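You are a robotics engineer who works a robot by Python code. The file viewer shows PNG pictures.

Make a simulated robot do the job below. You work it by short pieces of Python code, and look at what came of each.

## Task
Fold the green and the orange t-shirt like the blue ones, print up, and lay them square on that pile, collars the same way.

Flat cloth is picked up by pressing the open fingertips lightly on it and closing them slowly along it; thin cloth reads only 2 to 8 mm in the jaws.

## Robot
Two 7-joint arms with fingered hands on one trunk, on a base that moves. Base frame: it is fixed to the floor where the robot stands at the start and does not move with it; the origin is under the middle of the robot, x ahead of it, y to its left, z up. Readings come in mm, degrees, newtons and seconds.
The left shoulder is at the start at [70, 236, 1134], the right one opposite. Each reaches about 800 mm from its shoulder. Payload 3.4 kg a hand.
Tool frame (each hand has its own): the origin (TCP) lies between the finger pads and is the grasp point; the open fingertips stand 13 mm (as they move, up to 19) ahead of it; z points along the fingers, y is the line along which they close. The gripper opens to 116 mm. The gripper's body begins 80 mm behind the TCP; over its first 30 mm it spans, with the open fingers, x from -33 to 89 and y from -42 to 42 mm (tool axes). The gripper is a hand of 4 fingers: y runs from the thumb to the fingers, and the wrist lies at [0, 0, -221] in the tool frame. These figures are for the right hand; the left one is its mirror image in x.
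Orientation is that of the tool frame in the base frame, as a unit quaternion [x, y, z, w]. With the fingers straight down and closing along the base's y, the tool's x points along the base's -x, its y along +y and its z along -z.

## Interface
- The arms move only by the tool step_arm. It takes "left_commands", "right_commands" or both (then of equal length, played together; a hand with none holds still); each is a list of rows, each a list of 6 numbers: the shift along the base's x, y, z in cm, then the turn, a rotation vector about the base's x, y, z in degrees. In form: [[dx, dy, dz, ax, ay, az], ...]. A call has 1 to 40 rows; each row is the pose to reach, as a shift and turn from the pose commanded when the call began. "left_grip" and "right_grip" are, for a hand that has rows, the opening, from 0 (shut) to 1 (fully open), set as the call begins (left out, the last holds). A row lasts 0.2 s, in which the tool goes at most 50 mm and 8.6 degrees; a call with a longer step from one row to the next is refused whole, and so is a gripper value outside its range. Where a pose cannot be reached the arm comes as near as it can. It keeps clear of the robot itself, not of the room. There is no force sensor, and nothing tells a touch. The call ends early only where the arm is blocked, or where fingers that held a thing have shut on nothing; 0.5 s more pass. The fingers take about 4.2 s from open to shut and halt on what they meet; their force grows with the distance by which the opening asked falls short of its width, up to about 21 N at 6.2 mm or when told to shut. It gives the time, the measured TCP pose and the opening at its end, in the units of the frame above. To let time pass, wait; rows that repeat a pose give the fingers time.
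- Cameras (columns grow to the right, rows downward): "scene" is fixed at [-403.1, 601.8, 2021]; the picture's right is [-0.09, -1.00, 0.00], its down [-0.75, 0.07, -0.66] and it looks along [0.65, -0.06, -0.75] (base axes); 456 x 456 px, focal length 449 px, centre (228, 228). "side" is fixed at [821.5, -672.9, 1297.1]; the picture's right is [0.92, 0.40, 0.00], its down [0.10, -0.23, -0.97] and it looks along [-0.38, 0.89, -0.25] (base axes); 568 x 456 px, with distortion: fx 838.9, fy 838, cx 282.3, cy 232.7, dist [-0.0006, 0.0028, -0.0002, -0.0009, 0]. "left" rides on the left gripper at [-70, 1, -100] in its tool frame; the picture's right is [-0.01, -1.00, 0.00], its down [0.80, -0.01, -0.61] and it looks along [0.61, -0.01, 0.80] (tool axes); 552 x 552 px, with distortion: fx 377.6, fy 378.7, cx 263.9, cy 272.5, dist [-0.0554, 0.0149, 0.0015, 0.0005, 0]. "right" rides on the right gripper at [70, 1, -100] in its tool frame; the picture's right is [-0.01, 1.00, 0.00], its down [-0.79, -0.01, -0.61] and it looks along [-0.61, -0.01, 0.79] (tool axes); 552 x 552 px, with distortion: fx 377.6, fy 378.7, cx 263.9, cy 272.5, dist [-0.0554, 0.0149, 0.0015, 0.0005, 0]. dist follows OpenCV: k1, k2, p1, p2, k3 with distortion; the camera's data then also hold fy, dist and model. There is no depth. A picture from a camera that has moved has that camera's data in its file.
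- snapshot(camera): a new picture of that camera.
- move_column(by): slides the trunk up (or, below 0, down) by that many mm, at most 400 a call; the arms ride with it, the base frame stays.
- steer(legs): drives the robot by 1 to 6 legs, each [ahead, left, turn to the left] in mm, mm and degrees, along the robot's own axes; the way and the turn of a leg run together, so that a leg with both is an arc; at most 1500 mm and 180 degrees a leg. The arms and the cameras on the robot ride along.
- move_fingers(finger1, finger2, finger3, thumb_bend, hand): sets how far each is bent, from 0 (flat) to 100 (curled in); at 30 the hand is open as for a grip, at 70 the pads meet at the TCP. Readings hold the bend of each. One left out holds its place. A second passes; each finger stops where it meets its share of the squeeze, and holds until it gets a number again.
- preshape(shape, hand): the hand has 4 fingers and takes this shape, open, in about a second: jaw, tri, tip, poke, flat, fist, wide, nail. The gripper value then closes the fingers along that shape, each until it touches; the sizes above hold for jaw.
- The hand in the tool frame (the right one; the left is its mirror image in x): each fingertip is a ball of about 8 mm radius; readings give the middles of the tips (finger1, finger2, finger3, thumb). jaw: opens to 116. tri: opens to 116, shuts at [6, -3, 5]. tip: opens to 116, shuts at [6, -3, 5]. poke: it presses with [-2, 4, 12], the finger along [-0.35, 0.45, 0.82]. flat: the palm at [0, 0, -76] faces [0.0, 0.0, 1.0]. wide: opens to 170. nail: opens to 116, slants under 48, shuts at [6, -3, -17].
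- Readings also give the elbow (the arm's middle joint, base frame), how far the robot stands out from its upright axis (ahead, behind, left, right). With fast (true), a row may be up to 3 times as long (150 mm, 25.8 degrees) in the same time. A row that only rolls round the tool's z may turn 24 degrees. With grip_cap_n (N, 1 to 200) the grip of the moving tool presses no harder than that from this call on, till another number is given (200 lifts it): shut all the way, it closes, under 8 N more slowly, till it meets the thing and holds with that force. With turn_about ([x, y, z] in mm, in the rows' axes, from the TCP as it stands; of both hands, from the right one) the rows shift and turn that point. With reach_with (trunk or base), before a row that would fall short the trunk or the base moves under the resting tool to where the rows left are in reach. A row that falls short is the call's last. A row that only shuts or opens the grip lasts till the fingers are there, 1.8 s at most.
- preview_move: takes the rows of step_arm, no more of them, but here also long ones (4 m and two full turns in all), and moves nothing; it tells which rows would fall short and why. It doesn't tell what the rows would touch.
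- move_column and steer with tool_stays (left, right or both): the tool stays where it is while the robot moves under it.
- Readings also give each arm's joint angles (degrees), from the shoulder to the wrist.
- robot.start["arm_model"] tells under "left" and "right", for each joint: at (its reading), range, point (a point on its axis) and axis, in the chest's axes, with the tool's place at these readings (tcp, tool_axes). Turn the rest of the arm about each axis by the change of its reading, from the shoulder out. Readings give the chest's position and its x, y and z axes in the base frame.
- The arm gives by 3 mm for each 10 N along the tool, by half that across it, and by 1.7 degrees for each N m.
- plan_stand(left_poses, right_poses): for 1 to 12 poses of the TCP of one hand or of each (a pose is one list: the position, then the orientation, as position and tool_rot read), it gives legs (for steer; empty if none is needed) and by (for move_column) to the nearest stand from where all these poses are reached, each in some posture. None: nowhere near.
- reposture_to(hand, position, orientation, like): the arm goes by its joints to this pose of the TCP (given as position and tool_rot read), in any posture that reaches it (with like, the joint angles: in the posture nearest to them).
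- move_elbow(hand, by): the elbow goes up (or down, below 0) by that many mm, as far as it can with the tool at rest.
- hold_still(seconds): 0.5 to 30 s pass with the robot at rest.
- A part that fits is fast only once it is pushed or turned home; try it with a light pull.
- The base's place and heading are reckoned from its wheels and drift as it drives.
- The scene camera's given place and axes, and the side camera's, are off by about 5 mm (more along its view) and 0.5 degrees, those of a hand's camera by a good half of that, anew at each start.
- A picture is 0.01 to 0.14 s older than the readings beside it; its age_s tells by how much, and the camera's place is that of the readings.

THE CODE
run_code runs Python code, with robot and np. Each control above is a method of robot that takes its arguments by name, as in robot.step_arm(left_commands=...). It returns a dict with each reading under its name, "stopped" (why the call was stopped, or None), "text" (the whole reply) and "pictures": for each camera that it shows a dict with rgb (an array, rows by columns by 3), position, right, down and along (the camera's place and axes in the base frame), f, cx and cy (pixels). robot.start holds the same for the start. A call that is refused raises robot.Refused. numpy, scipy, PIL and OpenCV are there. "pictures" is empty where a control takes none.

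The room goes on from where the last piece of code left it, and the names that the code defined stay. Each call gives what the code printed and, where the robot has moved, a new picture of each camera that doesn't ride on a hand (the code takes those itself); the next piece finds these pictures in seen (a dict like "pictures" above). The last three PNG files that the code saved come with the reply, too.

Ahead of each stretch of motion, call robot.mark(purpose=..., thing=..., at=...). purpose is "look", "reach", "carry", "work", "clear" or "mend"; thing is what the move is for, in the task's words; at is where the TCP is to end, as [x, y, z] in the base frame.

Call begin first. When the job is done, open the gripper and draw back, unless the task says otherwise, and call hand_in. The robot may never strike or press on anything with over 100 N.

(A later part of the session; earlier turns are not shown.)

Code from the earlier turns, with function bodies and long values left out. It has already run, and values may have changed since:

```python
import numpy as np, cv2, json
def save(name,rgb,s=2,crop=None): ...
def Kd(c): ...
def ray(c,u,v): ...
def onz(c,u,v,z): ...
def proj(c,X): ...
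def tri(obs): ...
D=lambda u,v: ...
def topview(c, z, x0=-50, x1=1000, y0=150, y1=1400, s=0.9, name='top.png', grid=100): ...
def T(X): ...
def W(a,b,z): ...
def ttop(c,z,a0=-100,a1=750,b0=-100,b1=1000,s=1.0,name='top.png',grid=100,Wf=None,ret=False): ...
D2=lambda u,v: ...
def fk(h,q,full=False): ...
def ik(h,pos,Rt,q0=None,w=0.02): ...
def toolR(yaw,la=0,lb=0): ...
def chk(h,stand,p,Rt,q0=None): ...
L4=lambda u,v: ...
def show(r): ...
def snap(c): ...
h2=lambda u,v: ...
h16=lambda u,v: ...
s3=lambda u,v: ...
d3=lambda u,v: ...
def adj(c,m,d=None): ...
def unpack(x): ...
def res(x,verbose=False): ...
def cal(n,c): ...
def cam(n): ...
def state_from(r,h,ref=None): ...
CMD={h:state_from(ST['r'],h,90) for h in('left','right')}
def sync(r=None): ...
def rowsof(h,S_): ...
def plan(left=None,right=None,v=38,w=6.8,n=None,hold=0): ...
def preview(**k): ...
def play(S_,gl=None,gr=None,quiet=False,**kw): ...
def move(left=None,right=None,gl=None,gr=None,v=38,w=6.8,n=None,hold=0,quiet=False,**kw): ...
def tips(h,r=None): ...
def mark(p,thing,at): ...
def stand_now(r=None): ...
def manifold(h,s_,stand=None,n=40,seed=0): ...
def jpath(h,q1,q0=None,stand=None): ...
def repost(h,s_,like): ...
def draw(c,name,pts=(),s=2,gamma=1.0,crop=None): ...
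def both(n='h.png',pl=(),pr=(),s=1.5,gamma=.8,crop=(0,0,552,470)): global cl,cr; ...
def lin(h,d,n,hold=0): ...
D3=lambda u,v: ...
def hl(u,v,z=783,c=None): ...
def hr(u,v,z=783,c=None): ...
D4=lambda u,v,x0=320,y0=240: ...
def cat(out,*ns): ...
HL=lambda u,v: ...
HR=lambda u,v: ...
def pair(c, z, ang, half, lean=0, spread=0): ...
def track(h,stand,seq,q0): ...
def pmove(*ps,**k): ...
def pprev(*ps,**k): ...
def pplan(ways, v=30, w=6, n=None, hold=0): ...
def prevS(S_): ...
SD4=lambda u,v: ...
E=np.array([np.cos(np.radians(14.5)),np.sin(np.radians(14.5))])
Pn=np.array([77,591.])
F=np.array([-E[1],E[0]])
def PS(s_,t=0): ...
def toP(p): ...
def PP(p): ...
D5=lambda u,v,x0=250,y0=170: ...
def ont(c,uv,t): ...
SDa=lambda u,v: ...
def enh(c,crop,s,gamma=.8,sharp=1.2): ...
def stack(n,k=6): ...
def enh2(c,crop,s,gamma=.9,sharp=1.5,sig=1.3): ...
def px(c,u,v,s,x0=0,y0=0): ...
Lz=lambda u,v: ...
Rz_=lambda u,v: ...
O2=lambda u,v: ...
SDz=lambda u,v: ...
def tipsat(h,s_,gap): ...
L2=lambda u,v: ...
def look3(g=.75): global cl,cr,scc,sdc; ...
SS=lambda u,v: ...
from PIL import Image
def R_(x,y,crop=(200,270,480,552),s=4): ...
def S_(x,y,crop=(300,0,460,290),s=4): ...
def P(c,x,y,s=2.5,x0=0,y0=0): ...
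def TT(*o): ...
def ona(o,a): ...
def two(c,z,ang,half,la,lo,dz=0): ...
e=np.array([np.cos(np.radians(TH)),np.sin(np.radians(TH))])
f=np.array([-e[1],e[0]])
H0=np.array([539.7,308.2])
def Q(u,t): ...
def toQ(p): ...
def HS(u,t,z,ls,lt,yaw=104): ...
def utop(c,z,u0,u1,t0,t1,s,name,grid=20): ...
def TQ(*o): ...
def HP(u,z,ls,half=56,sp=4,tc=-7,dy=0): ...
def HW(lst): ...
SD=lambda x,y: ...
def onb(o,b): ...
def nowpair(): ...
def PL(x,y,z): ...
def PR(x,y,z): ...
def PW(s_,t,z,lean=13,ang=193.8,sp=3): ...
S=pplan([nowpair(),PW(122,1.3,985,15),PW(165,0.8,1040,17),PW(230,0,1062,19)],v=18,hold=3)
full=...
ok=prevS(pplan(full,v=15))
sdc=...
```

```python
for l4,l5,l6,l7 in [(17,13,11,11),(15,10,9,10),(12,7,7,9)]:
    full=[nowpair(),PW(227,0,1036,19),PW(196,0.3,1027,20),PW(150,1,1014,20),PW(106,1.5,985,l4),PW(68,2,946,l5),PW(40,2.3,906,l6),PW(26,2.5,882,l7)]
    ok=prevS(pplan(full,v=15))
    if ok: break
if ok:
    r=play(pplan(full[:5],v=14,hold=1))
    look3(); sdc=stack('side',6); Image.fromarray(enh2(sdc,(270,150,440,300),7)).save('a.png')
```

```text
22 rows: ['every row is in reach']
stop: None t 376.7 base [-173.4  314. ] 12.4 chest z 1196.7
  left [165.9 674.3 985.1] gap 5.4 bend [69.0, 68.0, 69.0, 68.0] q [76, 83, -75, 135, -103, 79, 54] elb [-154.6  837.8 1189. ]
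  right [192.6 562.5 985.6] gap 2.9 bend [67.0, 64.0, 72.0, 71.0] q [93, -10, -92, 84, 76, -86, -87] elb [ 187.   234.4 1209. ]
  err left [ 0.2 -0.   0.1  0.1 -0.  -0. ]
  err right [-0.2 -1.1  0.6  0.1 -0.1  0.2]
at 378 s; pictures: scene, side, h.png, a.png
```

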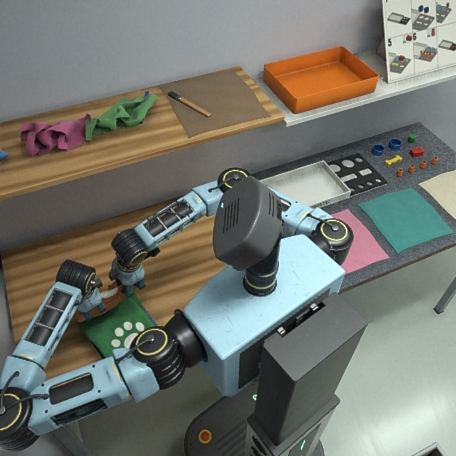

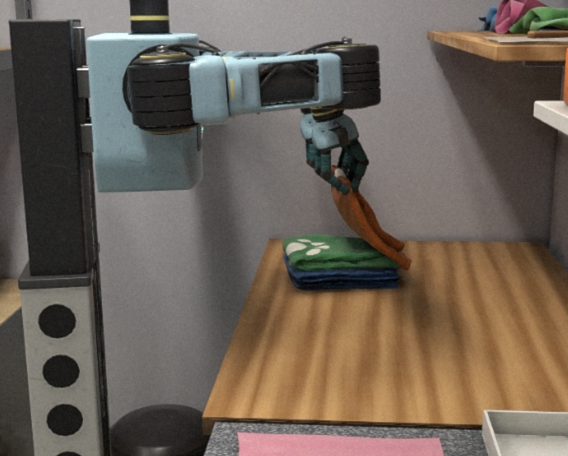

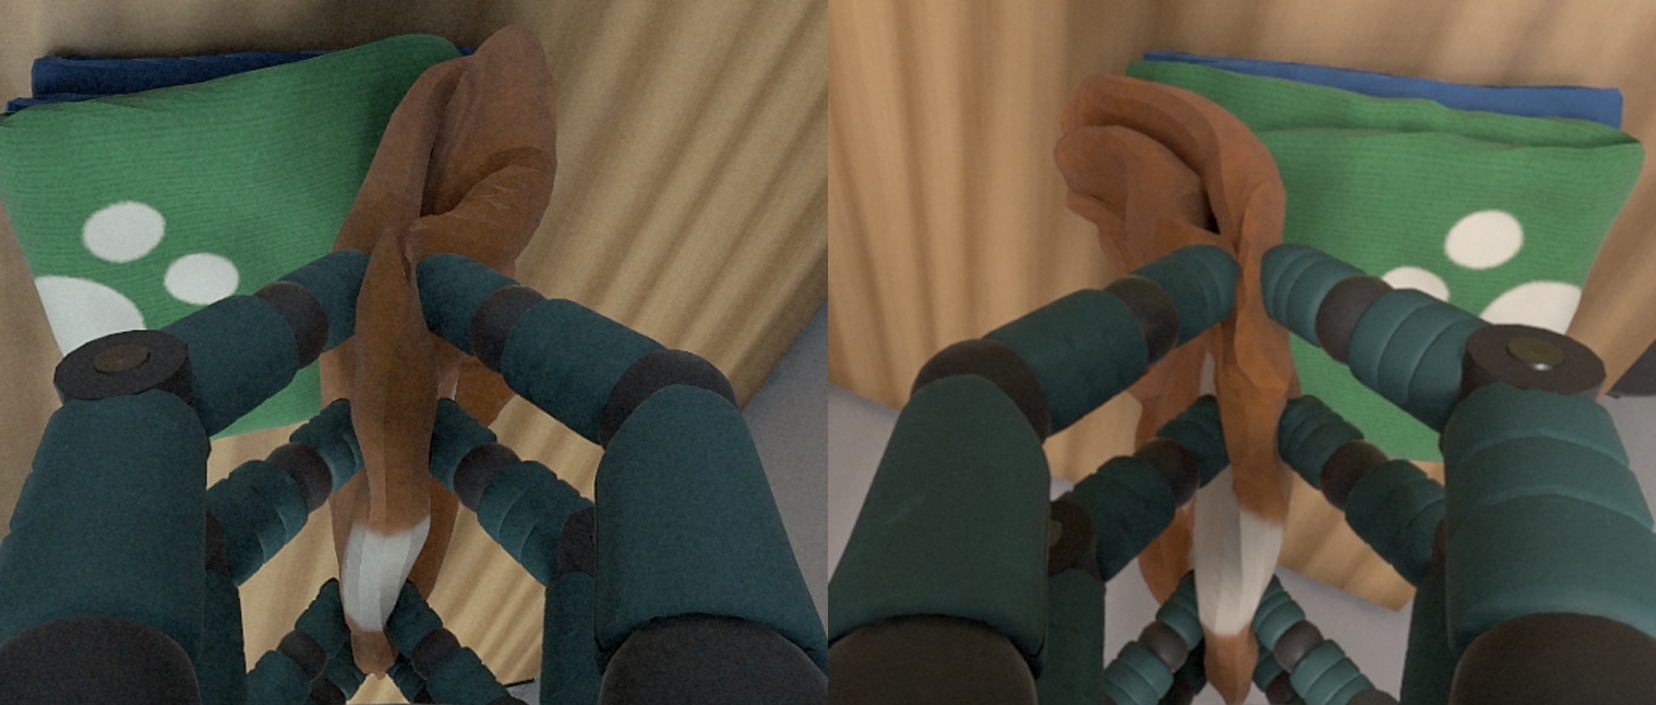

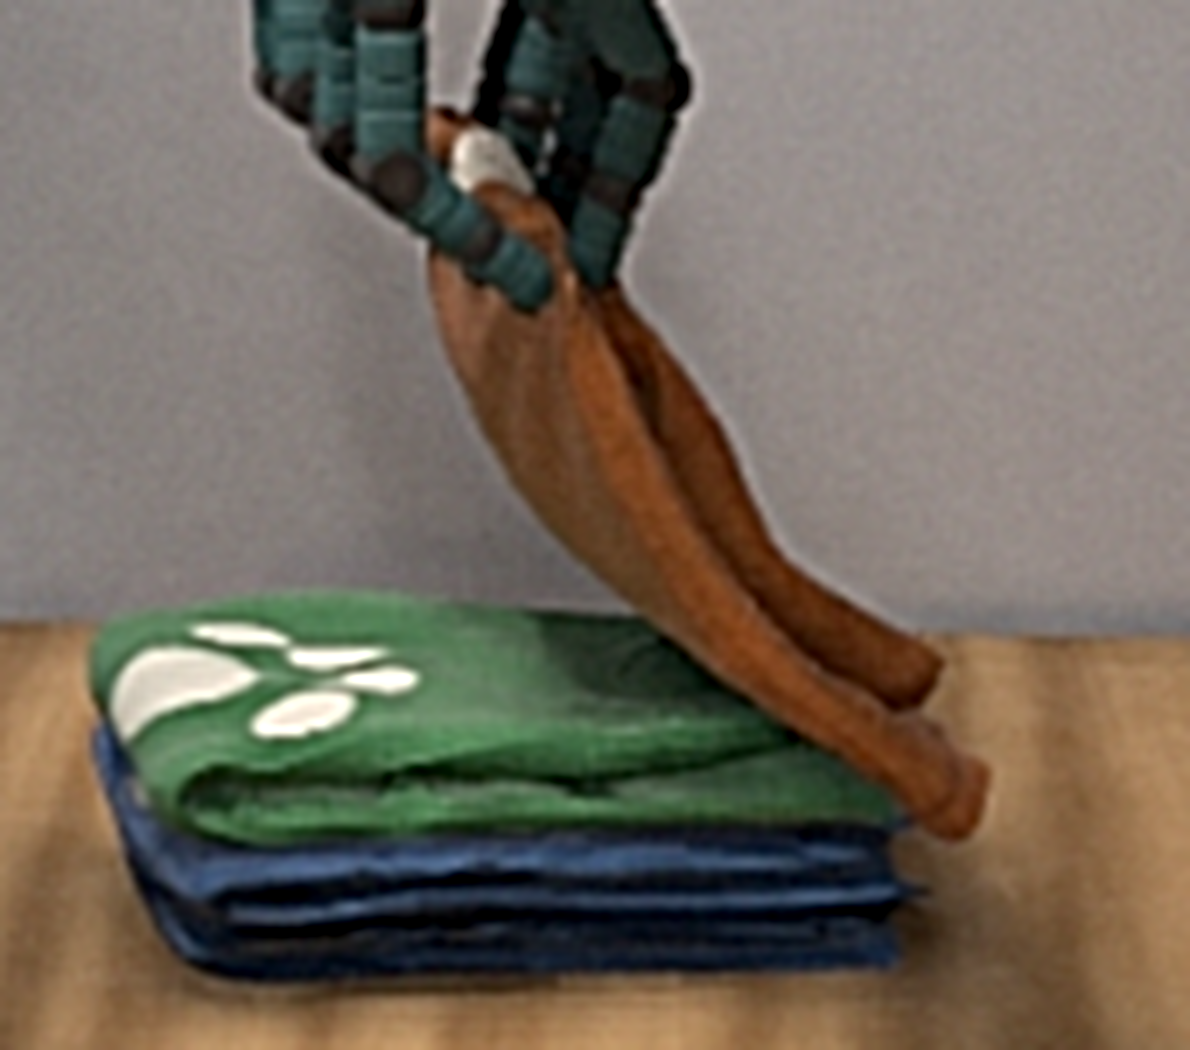

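```python
for l5,l6,l7 in [(13,11,11),(11,8,9),(9,6,7),(7,4,5)]:
    rest=[nowpair(),PW(62,2,946,l5),PW(30,2.3,908,l6),PW(16,2.5,884,l7)]
    S=pplan(rest,v=13,hold=1); ok=prevS(S)
    if ok: break
print(l5,l6,l7)
if ok:
    r=play(S)
    look3(); sdc=stack('side',6); Image.fromarray(enh2(sdc,(260,170,430,300),7)).save('a.png')
```

```text
13 rows: ['left hand would fall short: row 10, 11, 12, 13 (row 10: joint 4 at its end (1 is at the shoulder); short by 11.0 mm and 0.0 degrees; the last pose is in reach with the trunk moved by 50.0 mm; with reach_with the robot looks for a place from which the rows are in reach)']
13 rows: ['every row is in reach']
11 8 9
stop: None t 380.6 base [-173.4  314. ] 12.4 chest z 1196.7
  left [ 77.7 652.3 884.6] gap 5.4 bend [69.0, 68.0, 69.0, 68.0] q [62, 90, -85, 144, -116, 69, 59] elb [-190.  836. 1186.]
  right [105.  541.1 884.6] gap 3.0 bend [67.0, 64.0, 72.0, 72.0] q [81, -12, -100, 91, 72, -81, -76] elb [ 180.1  238.9 1153. ]
  err left [-0.5 -0.5  0.6 -0.2  0.1 -0. ]
  err right [-0.4 -1.   0.6 -0.2  0.1  0.3]
at 382 s; pictures: scene, side, h.png, a.png
```

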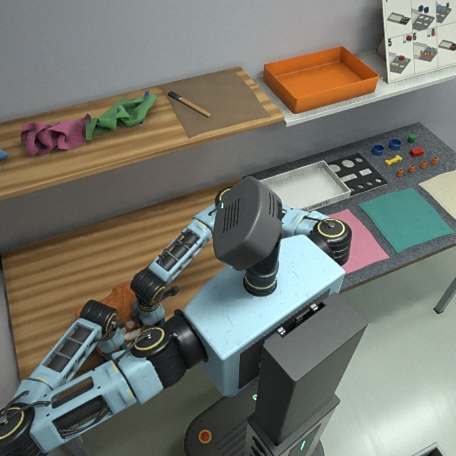

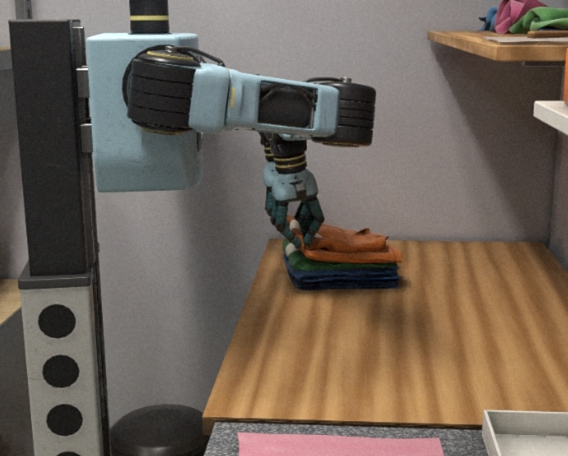

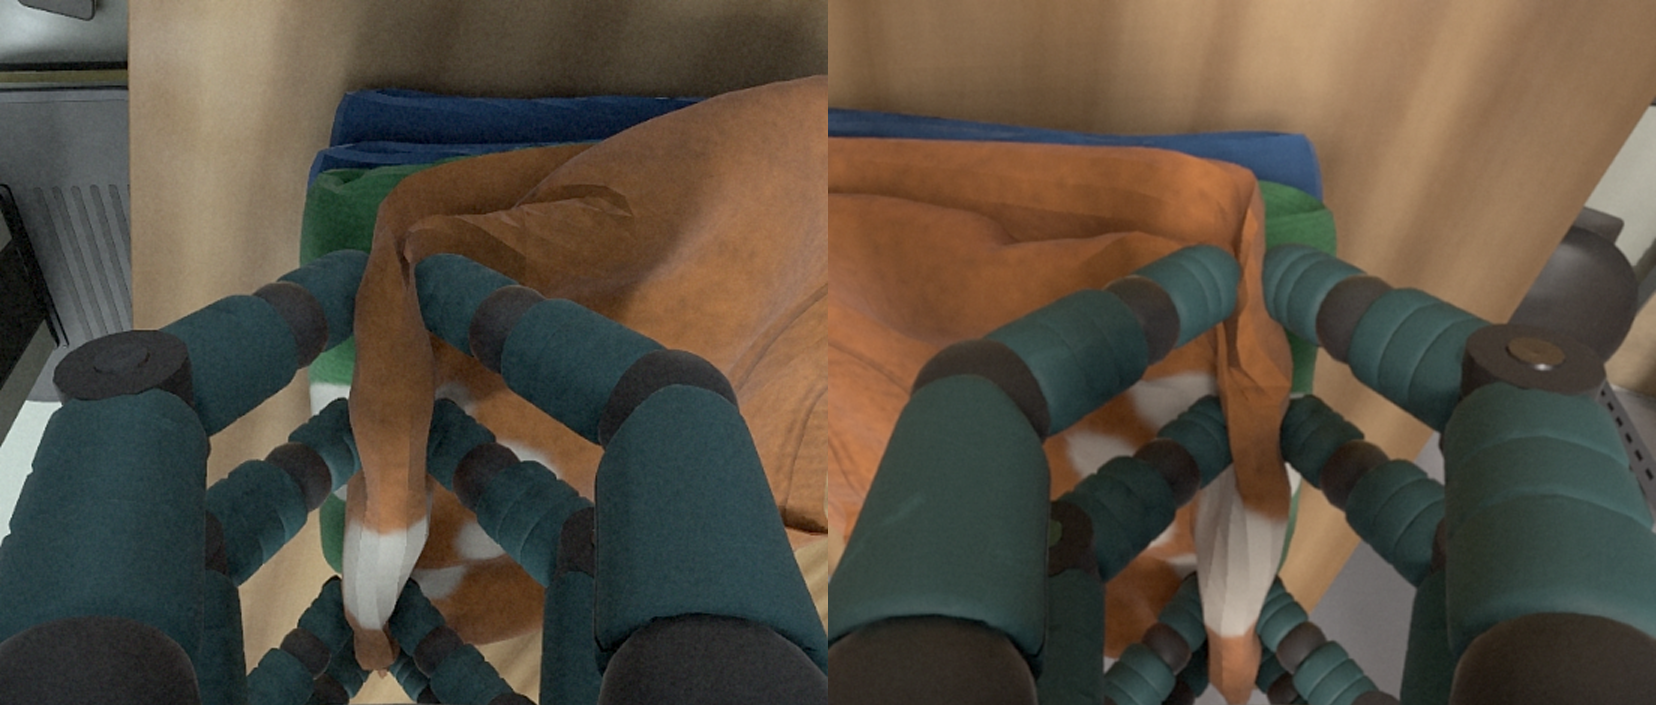

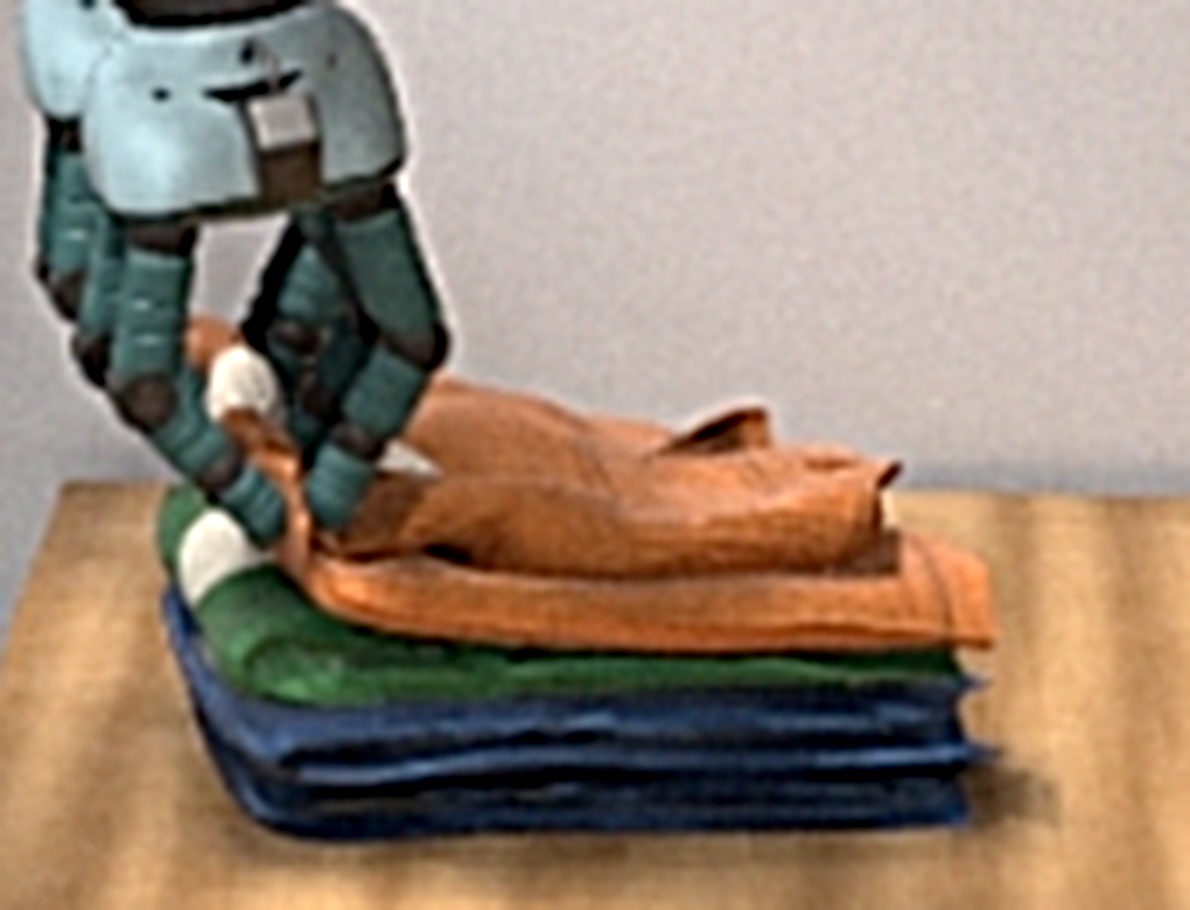

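```python
cl=stack('left',4); cr=stack('right',4)
print('orange low L',PL(420,172,858),PL(560,144,852),'top L',PL(680,108,868),PL(820,75,868))
print('orange low R',PR(1230,162,858),PR(1000,140,848),PR(840,138,845),'top R',PR(1000,225,865),PR(850,194,865))
print('blue L',PL(350,91,790),PL(690,98,790),'upper',PL(330,146,812),'green',PL(325,170,828))
print('blue R',PR(1300,135,808),PR(1080,133,808),PR(840,109,808),'green',PR(1290,187,828))
print('near edges: blue L',PL(335,125,800),'green L',PL(302,250,835),'blue R',PR(1320,185,808),'green R',PR(1336,235,835))
```

```text
orange low L [ 24.9  93.9 858. ] [ 58.2  96.7 852. ] top L [ 74.9 107.4 868. ] [103.7 113.1 868. ]
orange low R [ 16.5 -93.7 858. ] [ 72.5 -95.3 848. ] [118.2 -95.4 845. ] top R [ 68.1 -81.6 865. ] [103.8 -88.4 865. ]
blue L [ 16.3  97.1 790. ] [129.4  92.6 790. ] upper [  8.3  87.5 812. ] green [  5.8  86.  828. ]
blue R [  3.8 -86.7 808. ] [ 68.9 -86.8 808. ] [146.9 -94.7 808. ] green [  5.1 -78.8 828. ]
near edges: blue L [ 10.6  90.1 800. ] green L [ -2.1  67.7 835. ] blue R [ -2.7 -72.9 808. ] green R [ -7.6 -69.1 835. ]
at 386 s; pictures: none, as the robot has not moved
```

```python
mark('clear','folded orange t-shirt',(*PS(90,-55),975))
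w0=[nowpair(),PW(8,2.5,887,4)]
w1=[PW(8,2.5,887,4),PW(14,2.5,915,1),PW(50,2.5,955,2),PW(100,2.5,975,4)]
if prevS(pplan(w0+w1[1:],v=14)):
    r=play(pplan(w0,n=6,hold=2),gl=42,gr=42,quiet=True)
    sdc=cam('side'); Image.fromarray(enh2(sdc,(260,170,430,300),4)).save('b.png')
    r=play(pplan(w1,v=20,hold=2))
    look3(); sdc=stack('side',6); Image.fromarray(enh2(sdc,(260,190,430,300),7)).save('a.png')
```

```text
12 rows: ['every row is in reach']
stop: None t 390.3 base [-173.4  314. ] 12.4 chest z 1197.5
  left [159.1 673.2 975.3] gap 43.4 bend [55.0, 55.0, 55.0, 55.0] q [79, 76, -78, 125, -93, 88, 50] elb [-121.4  836.  1185. ]
  right [186.2 562.2 975.3] gap 42.6 bend [55.0, 55.0, 55.0, 56.0] q [88, -12, -88, 73, 84, -88, -96] elb [ 182.9  241.1 1191. ]
  err left [-0.4 -0.6  0.3 -0.   0.2  0.2]
  err right [-0.6 -0.9  0.3  0.2  0.2  0.3]
at 390 s; pictures: scene, side, b.png, h.png, a.png
```

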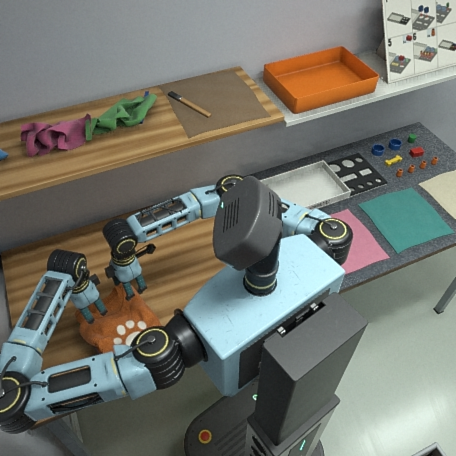

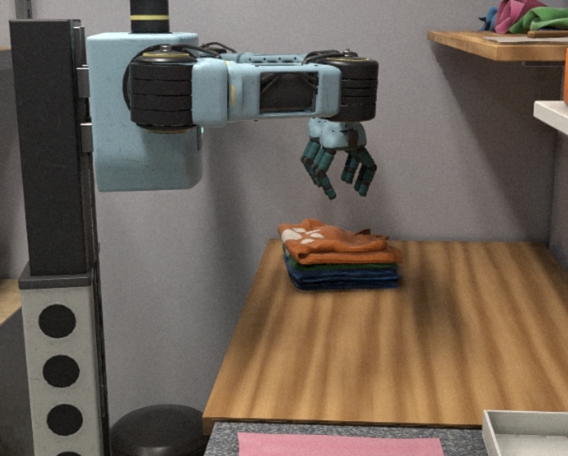

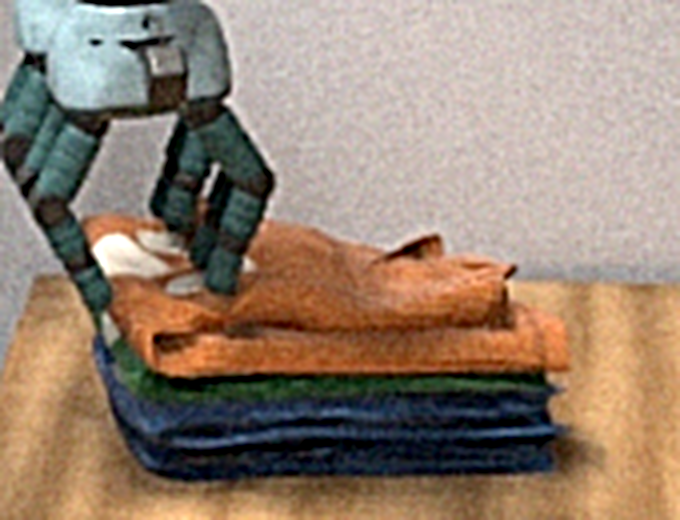

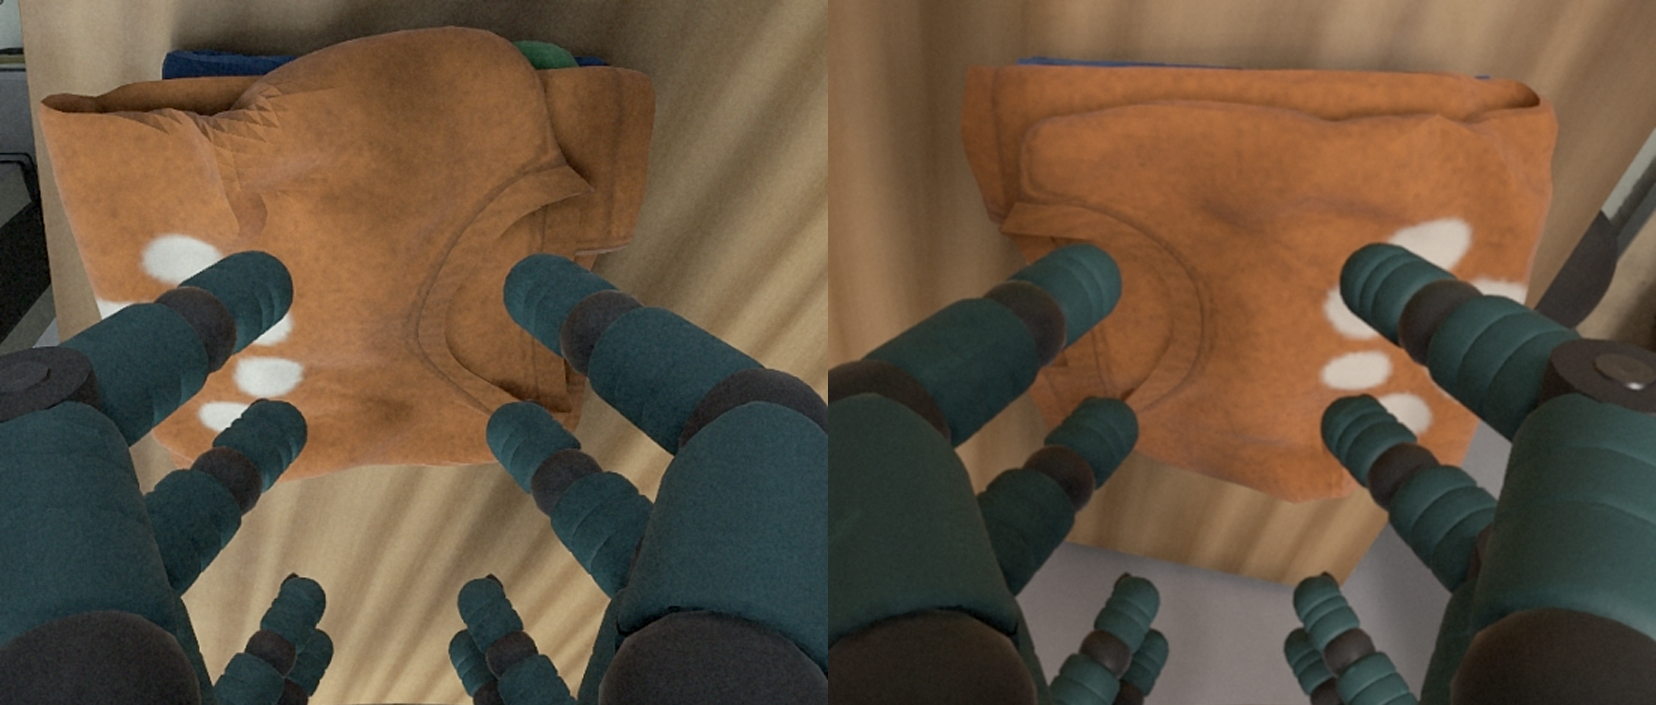

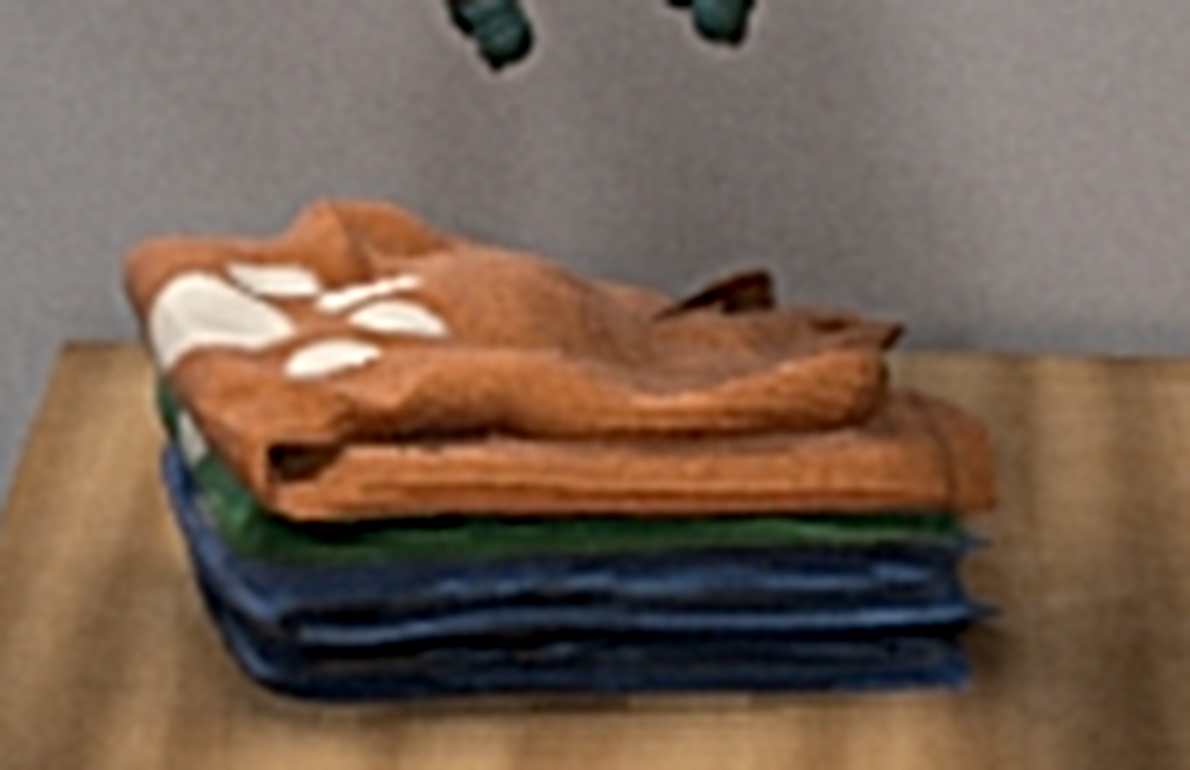

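```python
cl=stack('left',6); cr=stack('right',6); scc=stack('scene',8)
def ptop(c,z,name,s0=-50,s1=260,t0=-140,t1=150,s=2.7,grid=20):
    global H0,e,f
    keep=(H0,e,f); H0,e,f=Pn,E,F
    try: utop(c,z,-s1,-s0,t0,t1,s,name,grid)
    finally: H0,e,f=keep
ptop(cl,860,'a.png'); ptop(cr,860,'b.png'); cat('h.png','a.png','b.png')
def TP(*o):
    X,er=tri(list(o)); return toP(T(X)).tolist(),np.round([np.linalg.norm(x) for x in er],1)
L_=lambda x,y:px(cl,x,y,1.5); R2=lambda x,y:px(cr,x-828,y,1.5); SD=lambda x,y:P(sdc,x,y,7,260,190)
print('neck R',TP(L_(570,411),R2(1003,232)),TP(R2(1003,232),SD(903,326)))
print('neck L',TP(L_(594,189),SD(770,272)))
print('front neckline',TP(L_(443,332),R2(1174,322)))
print('toe2',TP(L_(268,376),R2(1356,310)),'toe3',TP(L_(262,325),R2(1356,370)))
print('fold L corner',TP(L_(42,102),SD(135,245)),'fold R corner',TP(R2(1548,102),SD(268,480)))
print('hem R',TP(R2(970,68),SD(993,500)))
print('ridge',TP(L_(200,118),SD(325,203)))
Image.fromarray(enh2(scc,(60,265,180,375),8)).save('c.png')
```

```text
neck R ([190.7, -45.2, 869.5], array([0.2, 0.2])) ([188.5, -46.9, 873.2], array([0.3, 0.1]))
neck L ([180.9, 59.7, 862.9], array([1.2, 0.4]))
front neckline ([127.9, -2.1, 862.5], array([0.7, 0.7]))
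toe2 ([52.2, -14.7, 871.9], array([2.4, 2.6])) toe3 ([51.4, 12.2, 874.4], array([1.6, 1.5]))
fold L corner ([-5.0, 95.4, 871.9], array([1.5, 0.3])) fold R corner ([-3.2, -87.7, 852.5], array([3.9, 1. ]))
hem R ([201.1, -96.0, 836.4], array([3. , 0.8]))
ridge ([48.9, 90.9, 883.7], array([5.6, 1.1]))
at 390 s; pictures: h.png, c.png
```

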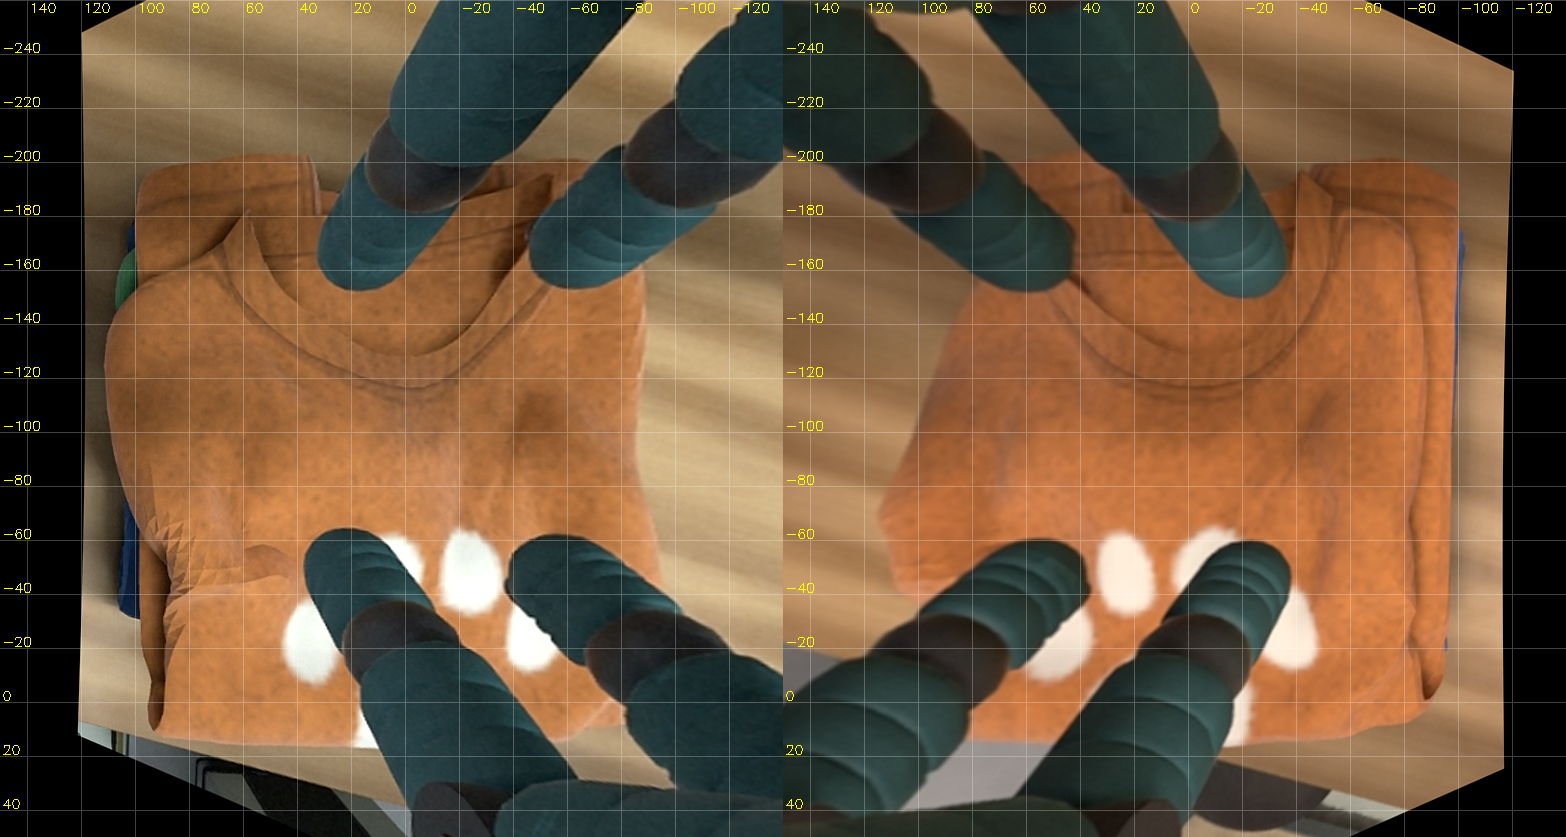

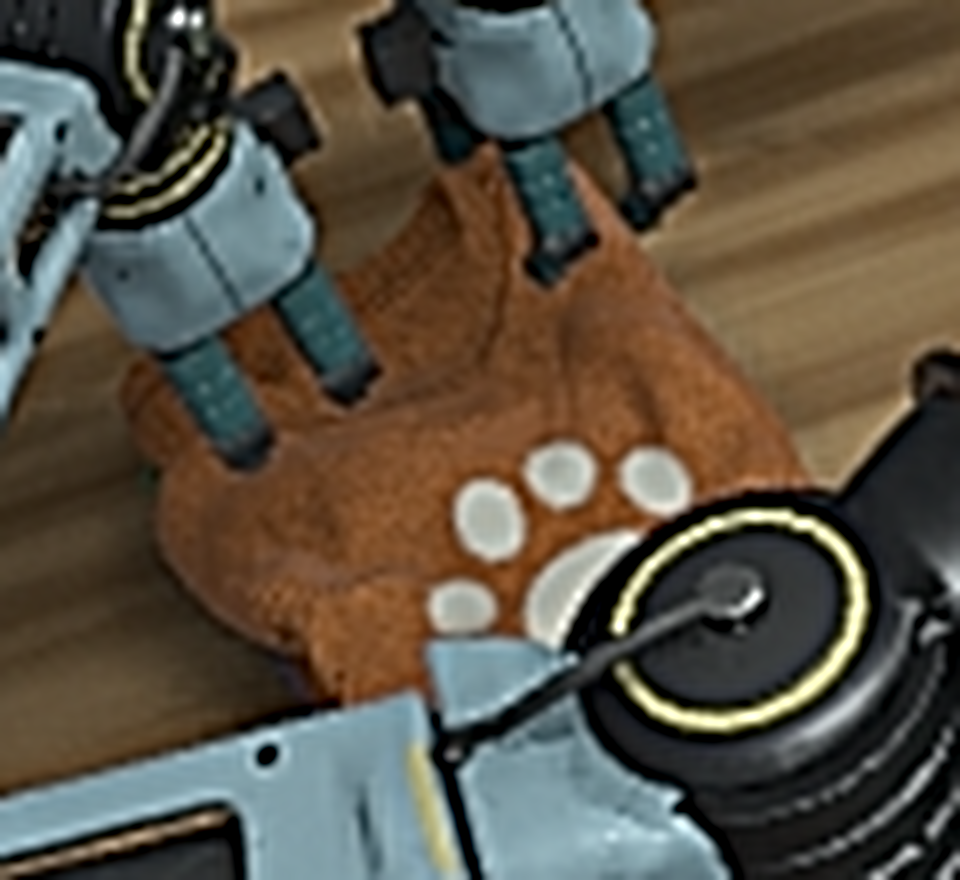

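```python
print(CMD)
look3()
```

```text
{'left': array([159.59240695, 673.81302346, 975.        , 193.8       ,
        -4.60013749,   1.95926901]), 'right': array([186.78522111, 563.10371555, 975.        , 193.8       ,
        -3.16893675,  -3.86753667])}
at 390 s; pictures: h.png
```

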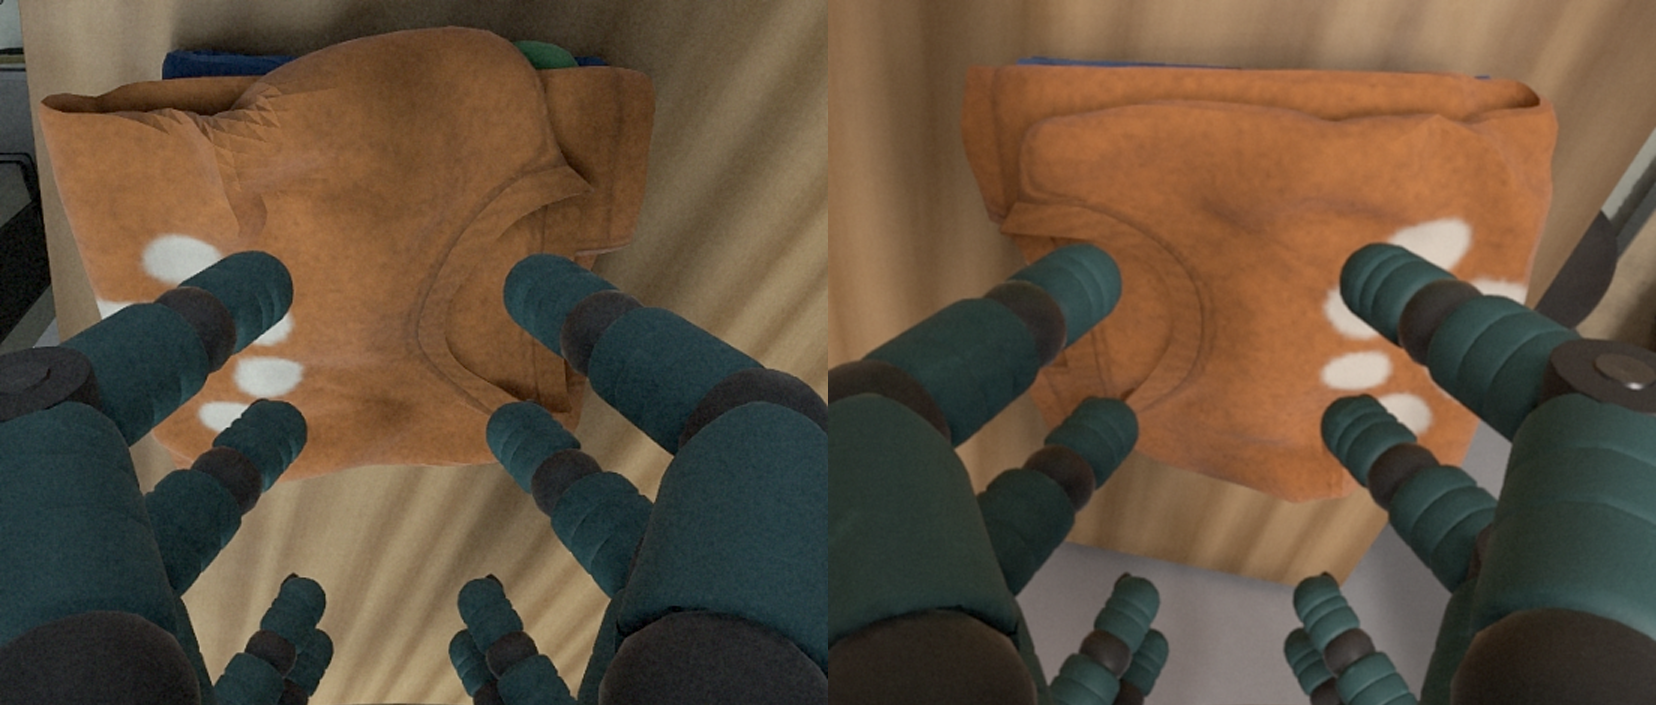

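```python
ptop(cl,866,'tl.png'); ptop(cr,866,'tr.png')
a=Image.open('tl.png'); b=Image.open('tr.png')
Image.fromarray(np.hstack([np.array(a.convert('RGB')),np.array(b.convert('RGB'))])).save('t2.png')
sd=Image.fromarray(sdc['rgb']).crop((240,150,450,320)).resize((1260,1020),Image.LANCZOS); sd.save('sd.png')
```

```text
at 390 s; pictures: tr.png, t2.png, sd.png
```

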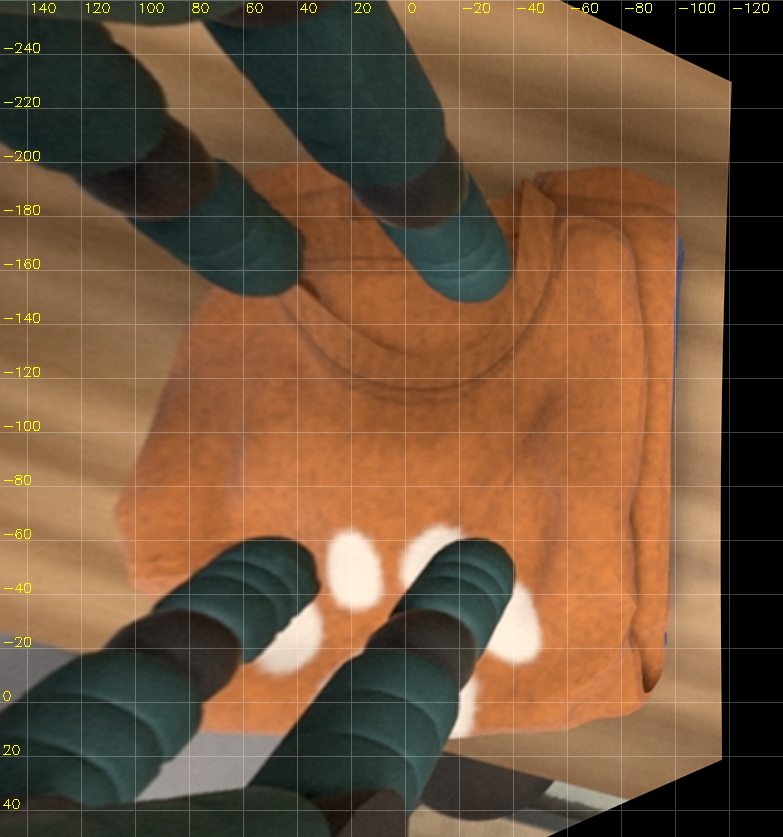

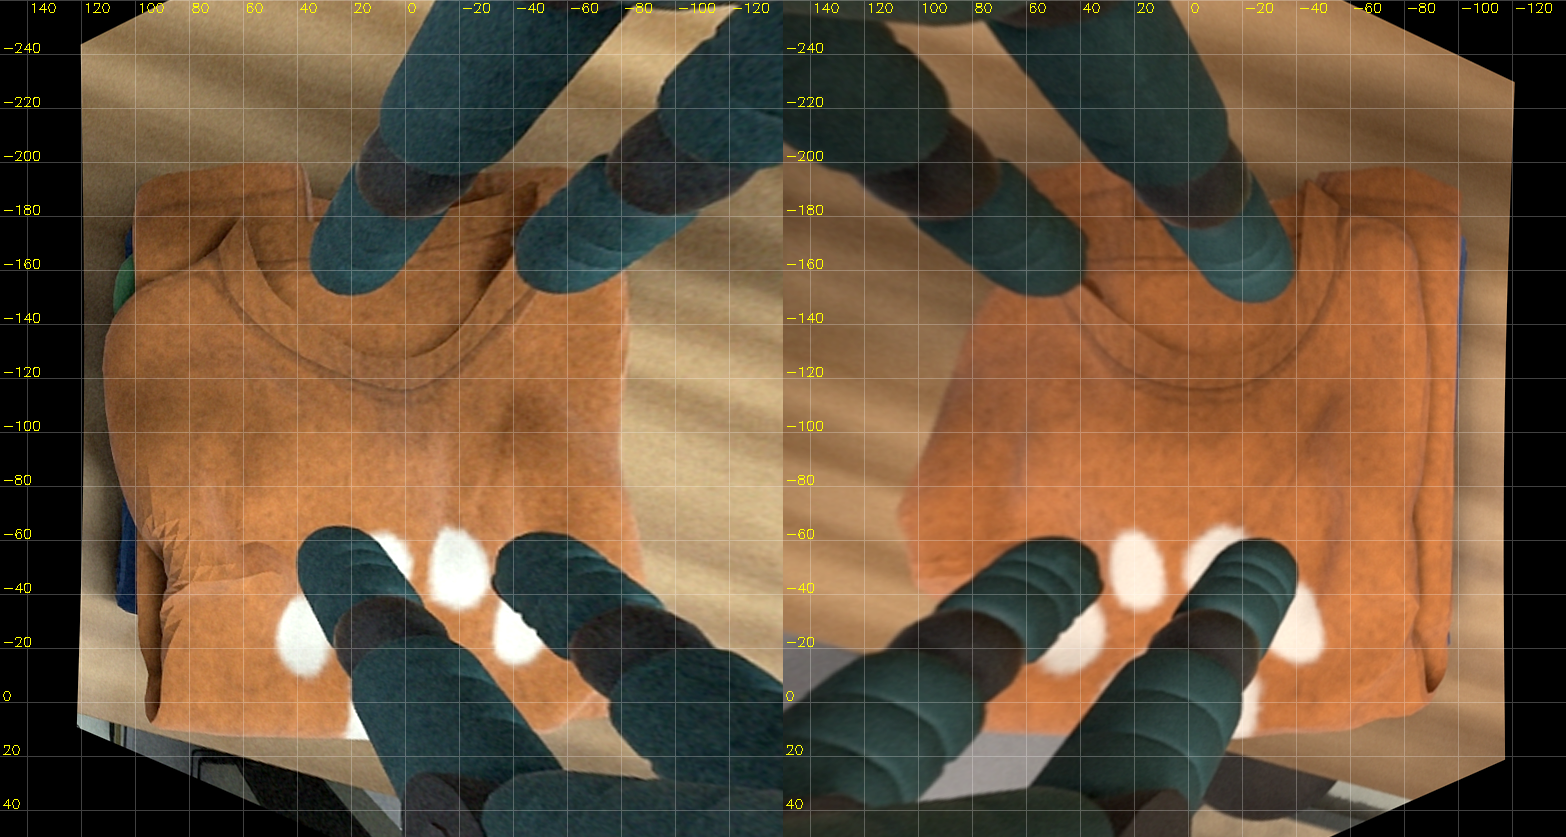

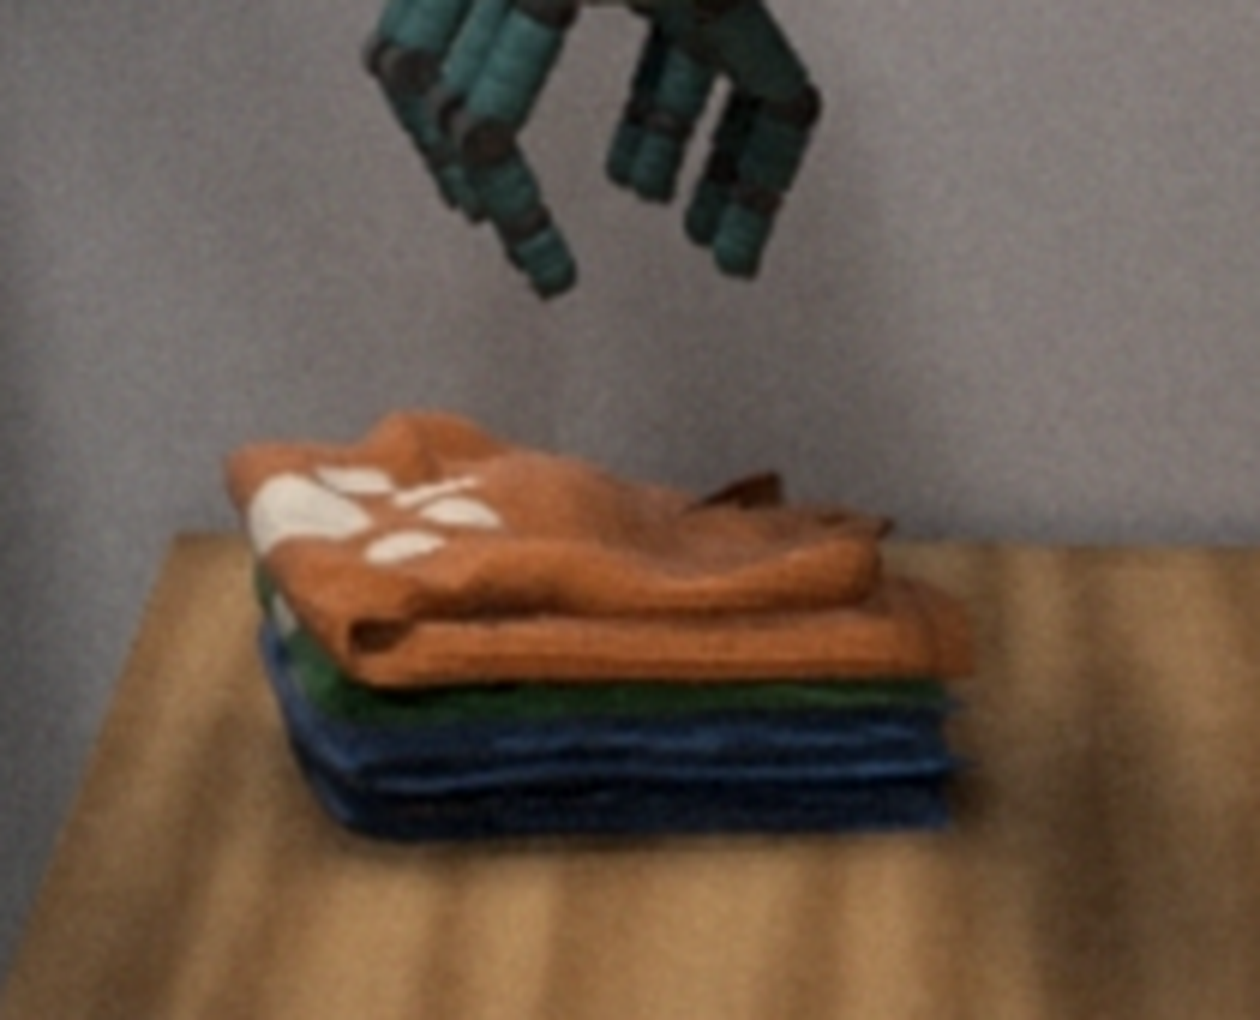

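```python
print('cam L',toP(T(cl['position'])),'cam R',toP(T(cr['position'])))
for nm,(x,y,z) in dict(blue_near=(168,52,800),blue_near2=(168,52,820),blue_far=(590,56,815),green=(545,41,835),bulge=(450,27,858),bulge2=(340,40,868),lower=(200,78,850),lowerhem=(630,67,850),fold=(45,96,868),sh=(540,80,860),neck=(592,190,866),collar_out=(563,165,864)).items(): print(nm,PL(x,y,z))
for nm,(x,y,z) in dict(blue_far=(1025,57,815),blue_near=(1485,76,815),lower=(1200,67,850),lowerhem=(970,66,850),top=(1200,101,866),fold=(1530,83,855)).items(): print(nm,PR(x,y,z))
cl6=stack('left',8); cr6=stack('right',8)
Image.fromarray(enh2(cl6,(0,0,470,300),3.2,.8)).save('l.png')
Image.fromarray(enh2(cr6,(80,120,500,360),3.4,.8)).save('r.png')
sc6=stack('scene',8); Image.fromarray(enh2(sc6,(0,0,456,456),2.4,.8,.6)).save('sc.png')
```

```text
cam L [  93.4  133.  1070.6] cam R [  91.1 -129.3 1070.6]
blue_near [ 18.   98.2 800. ]
blue_near2 [ 23.5 100.8 820. ]
blue_far [188.6  96.7 815. ]
green [163.3 104.2 835. ]
bulge [124.8 111.  858. ]
bulge2 [ 89.5 109.  868. ]
lower [ 40.8  96.6 850. ]
lowerhem [190.9  98.2 850. ]
fold [ -4.5  96.3 868. ]
sh [156.   95.8 860. ]
neck [179.6  60.2 866. ]
collar_out [167.5  68.7 864. ]
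blue_far [188.9 -96.5 815. ]
blue_near [  5.7 -88.6 815. ]
lower [114.3 -96.7 850. ]
lowerhem [196.2 -98.8 850. ]
top [113.1 -89.1 866. ]
fold [  3.7 -93.1 855. ]
at 390 s; pictures: l.png, r.png, sc.png
```

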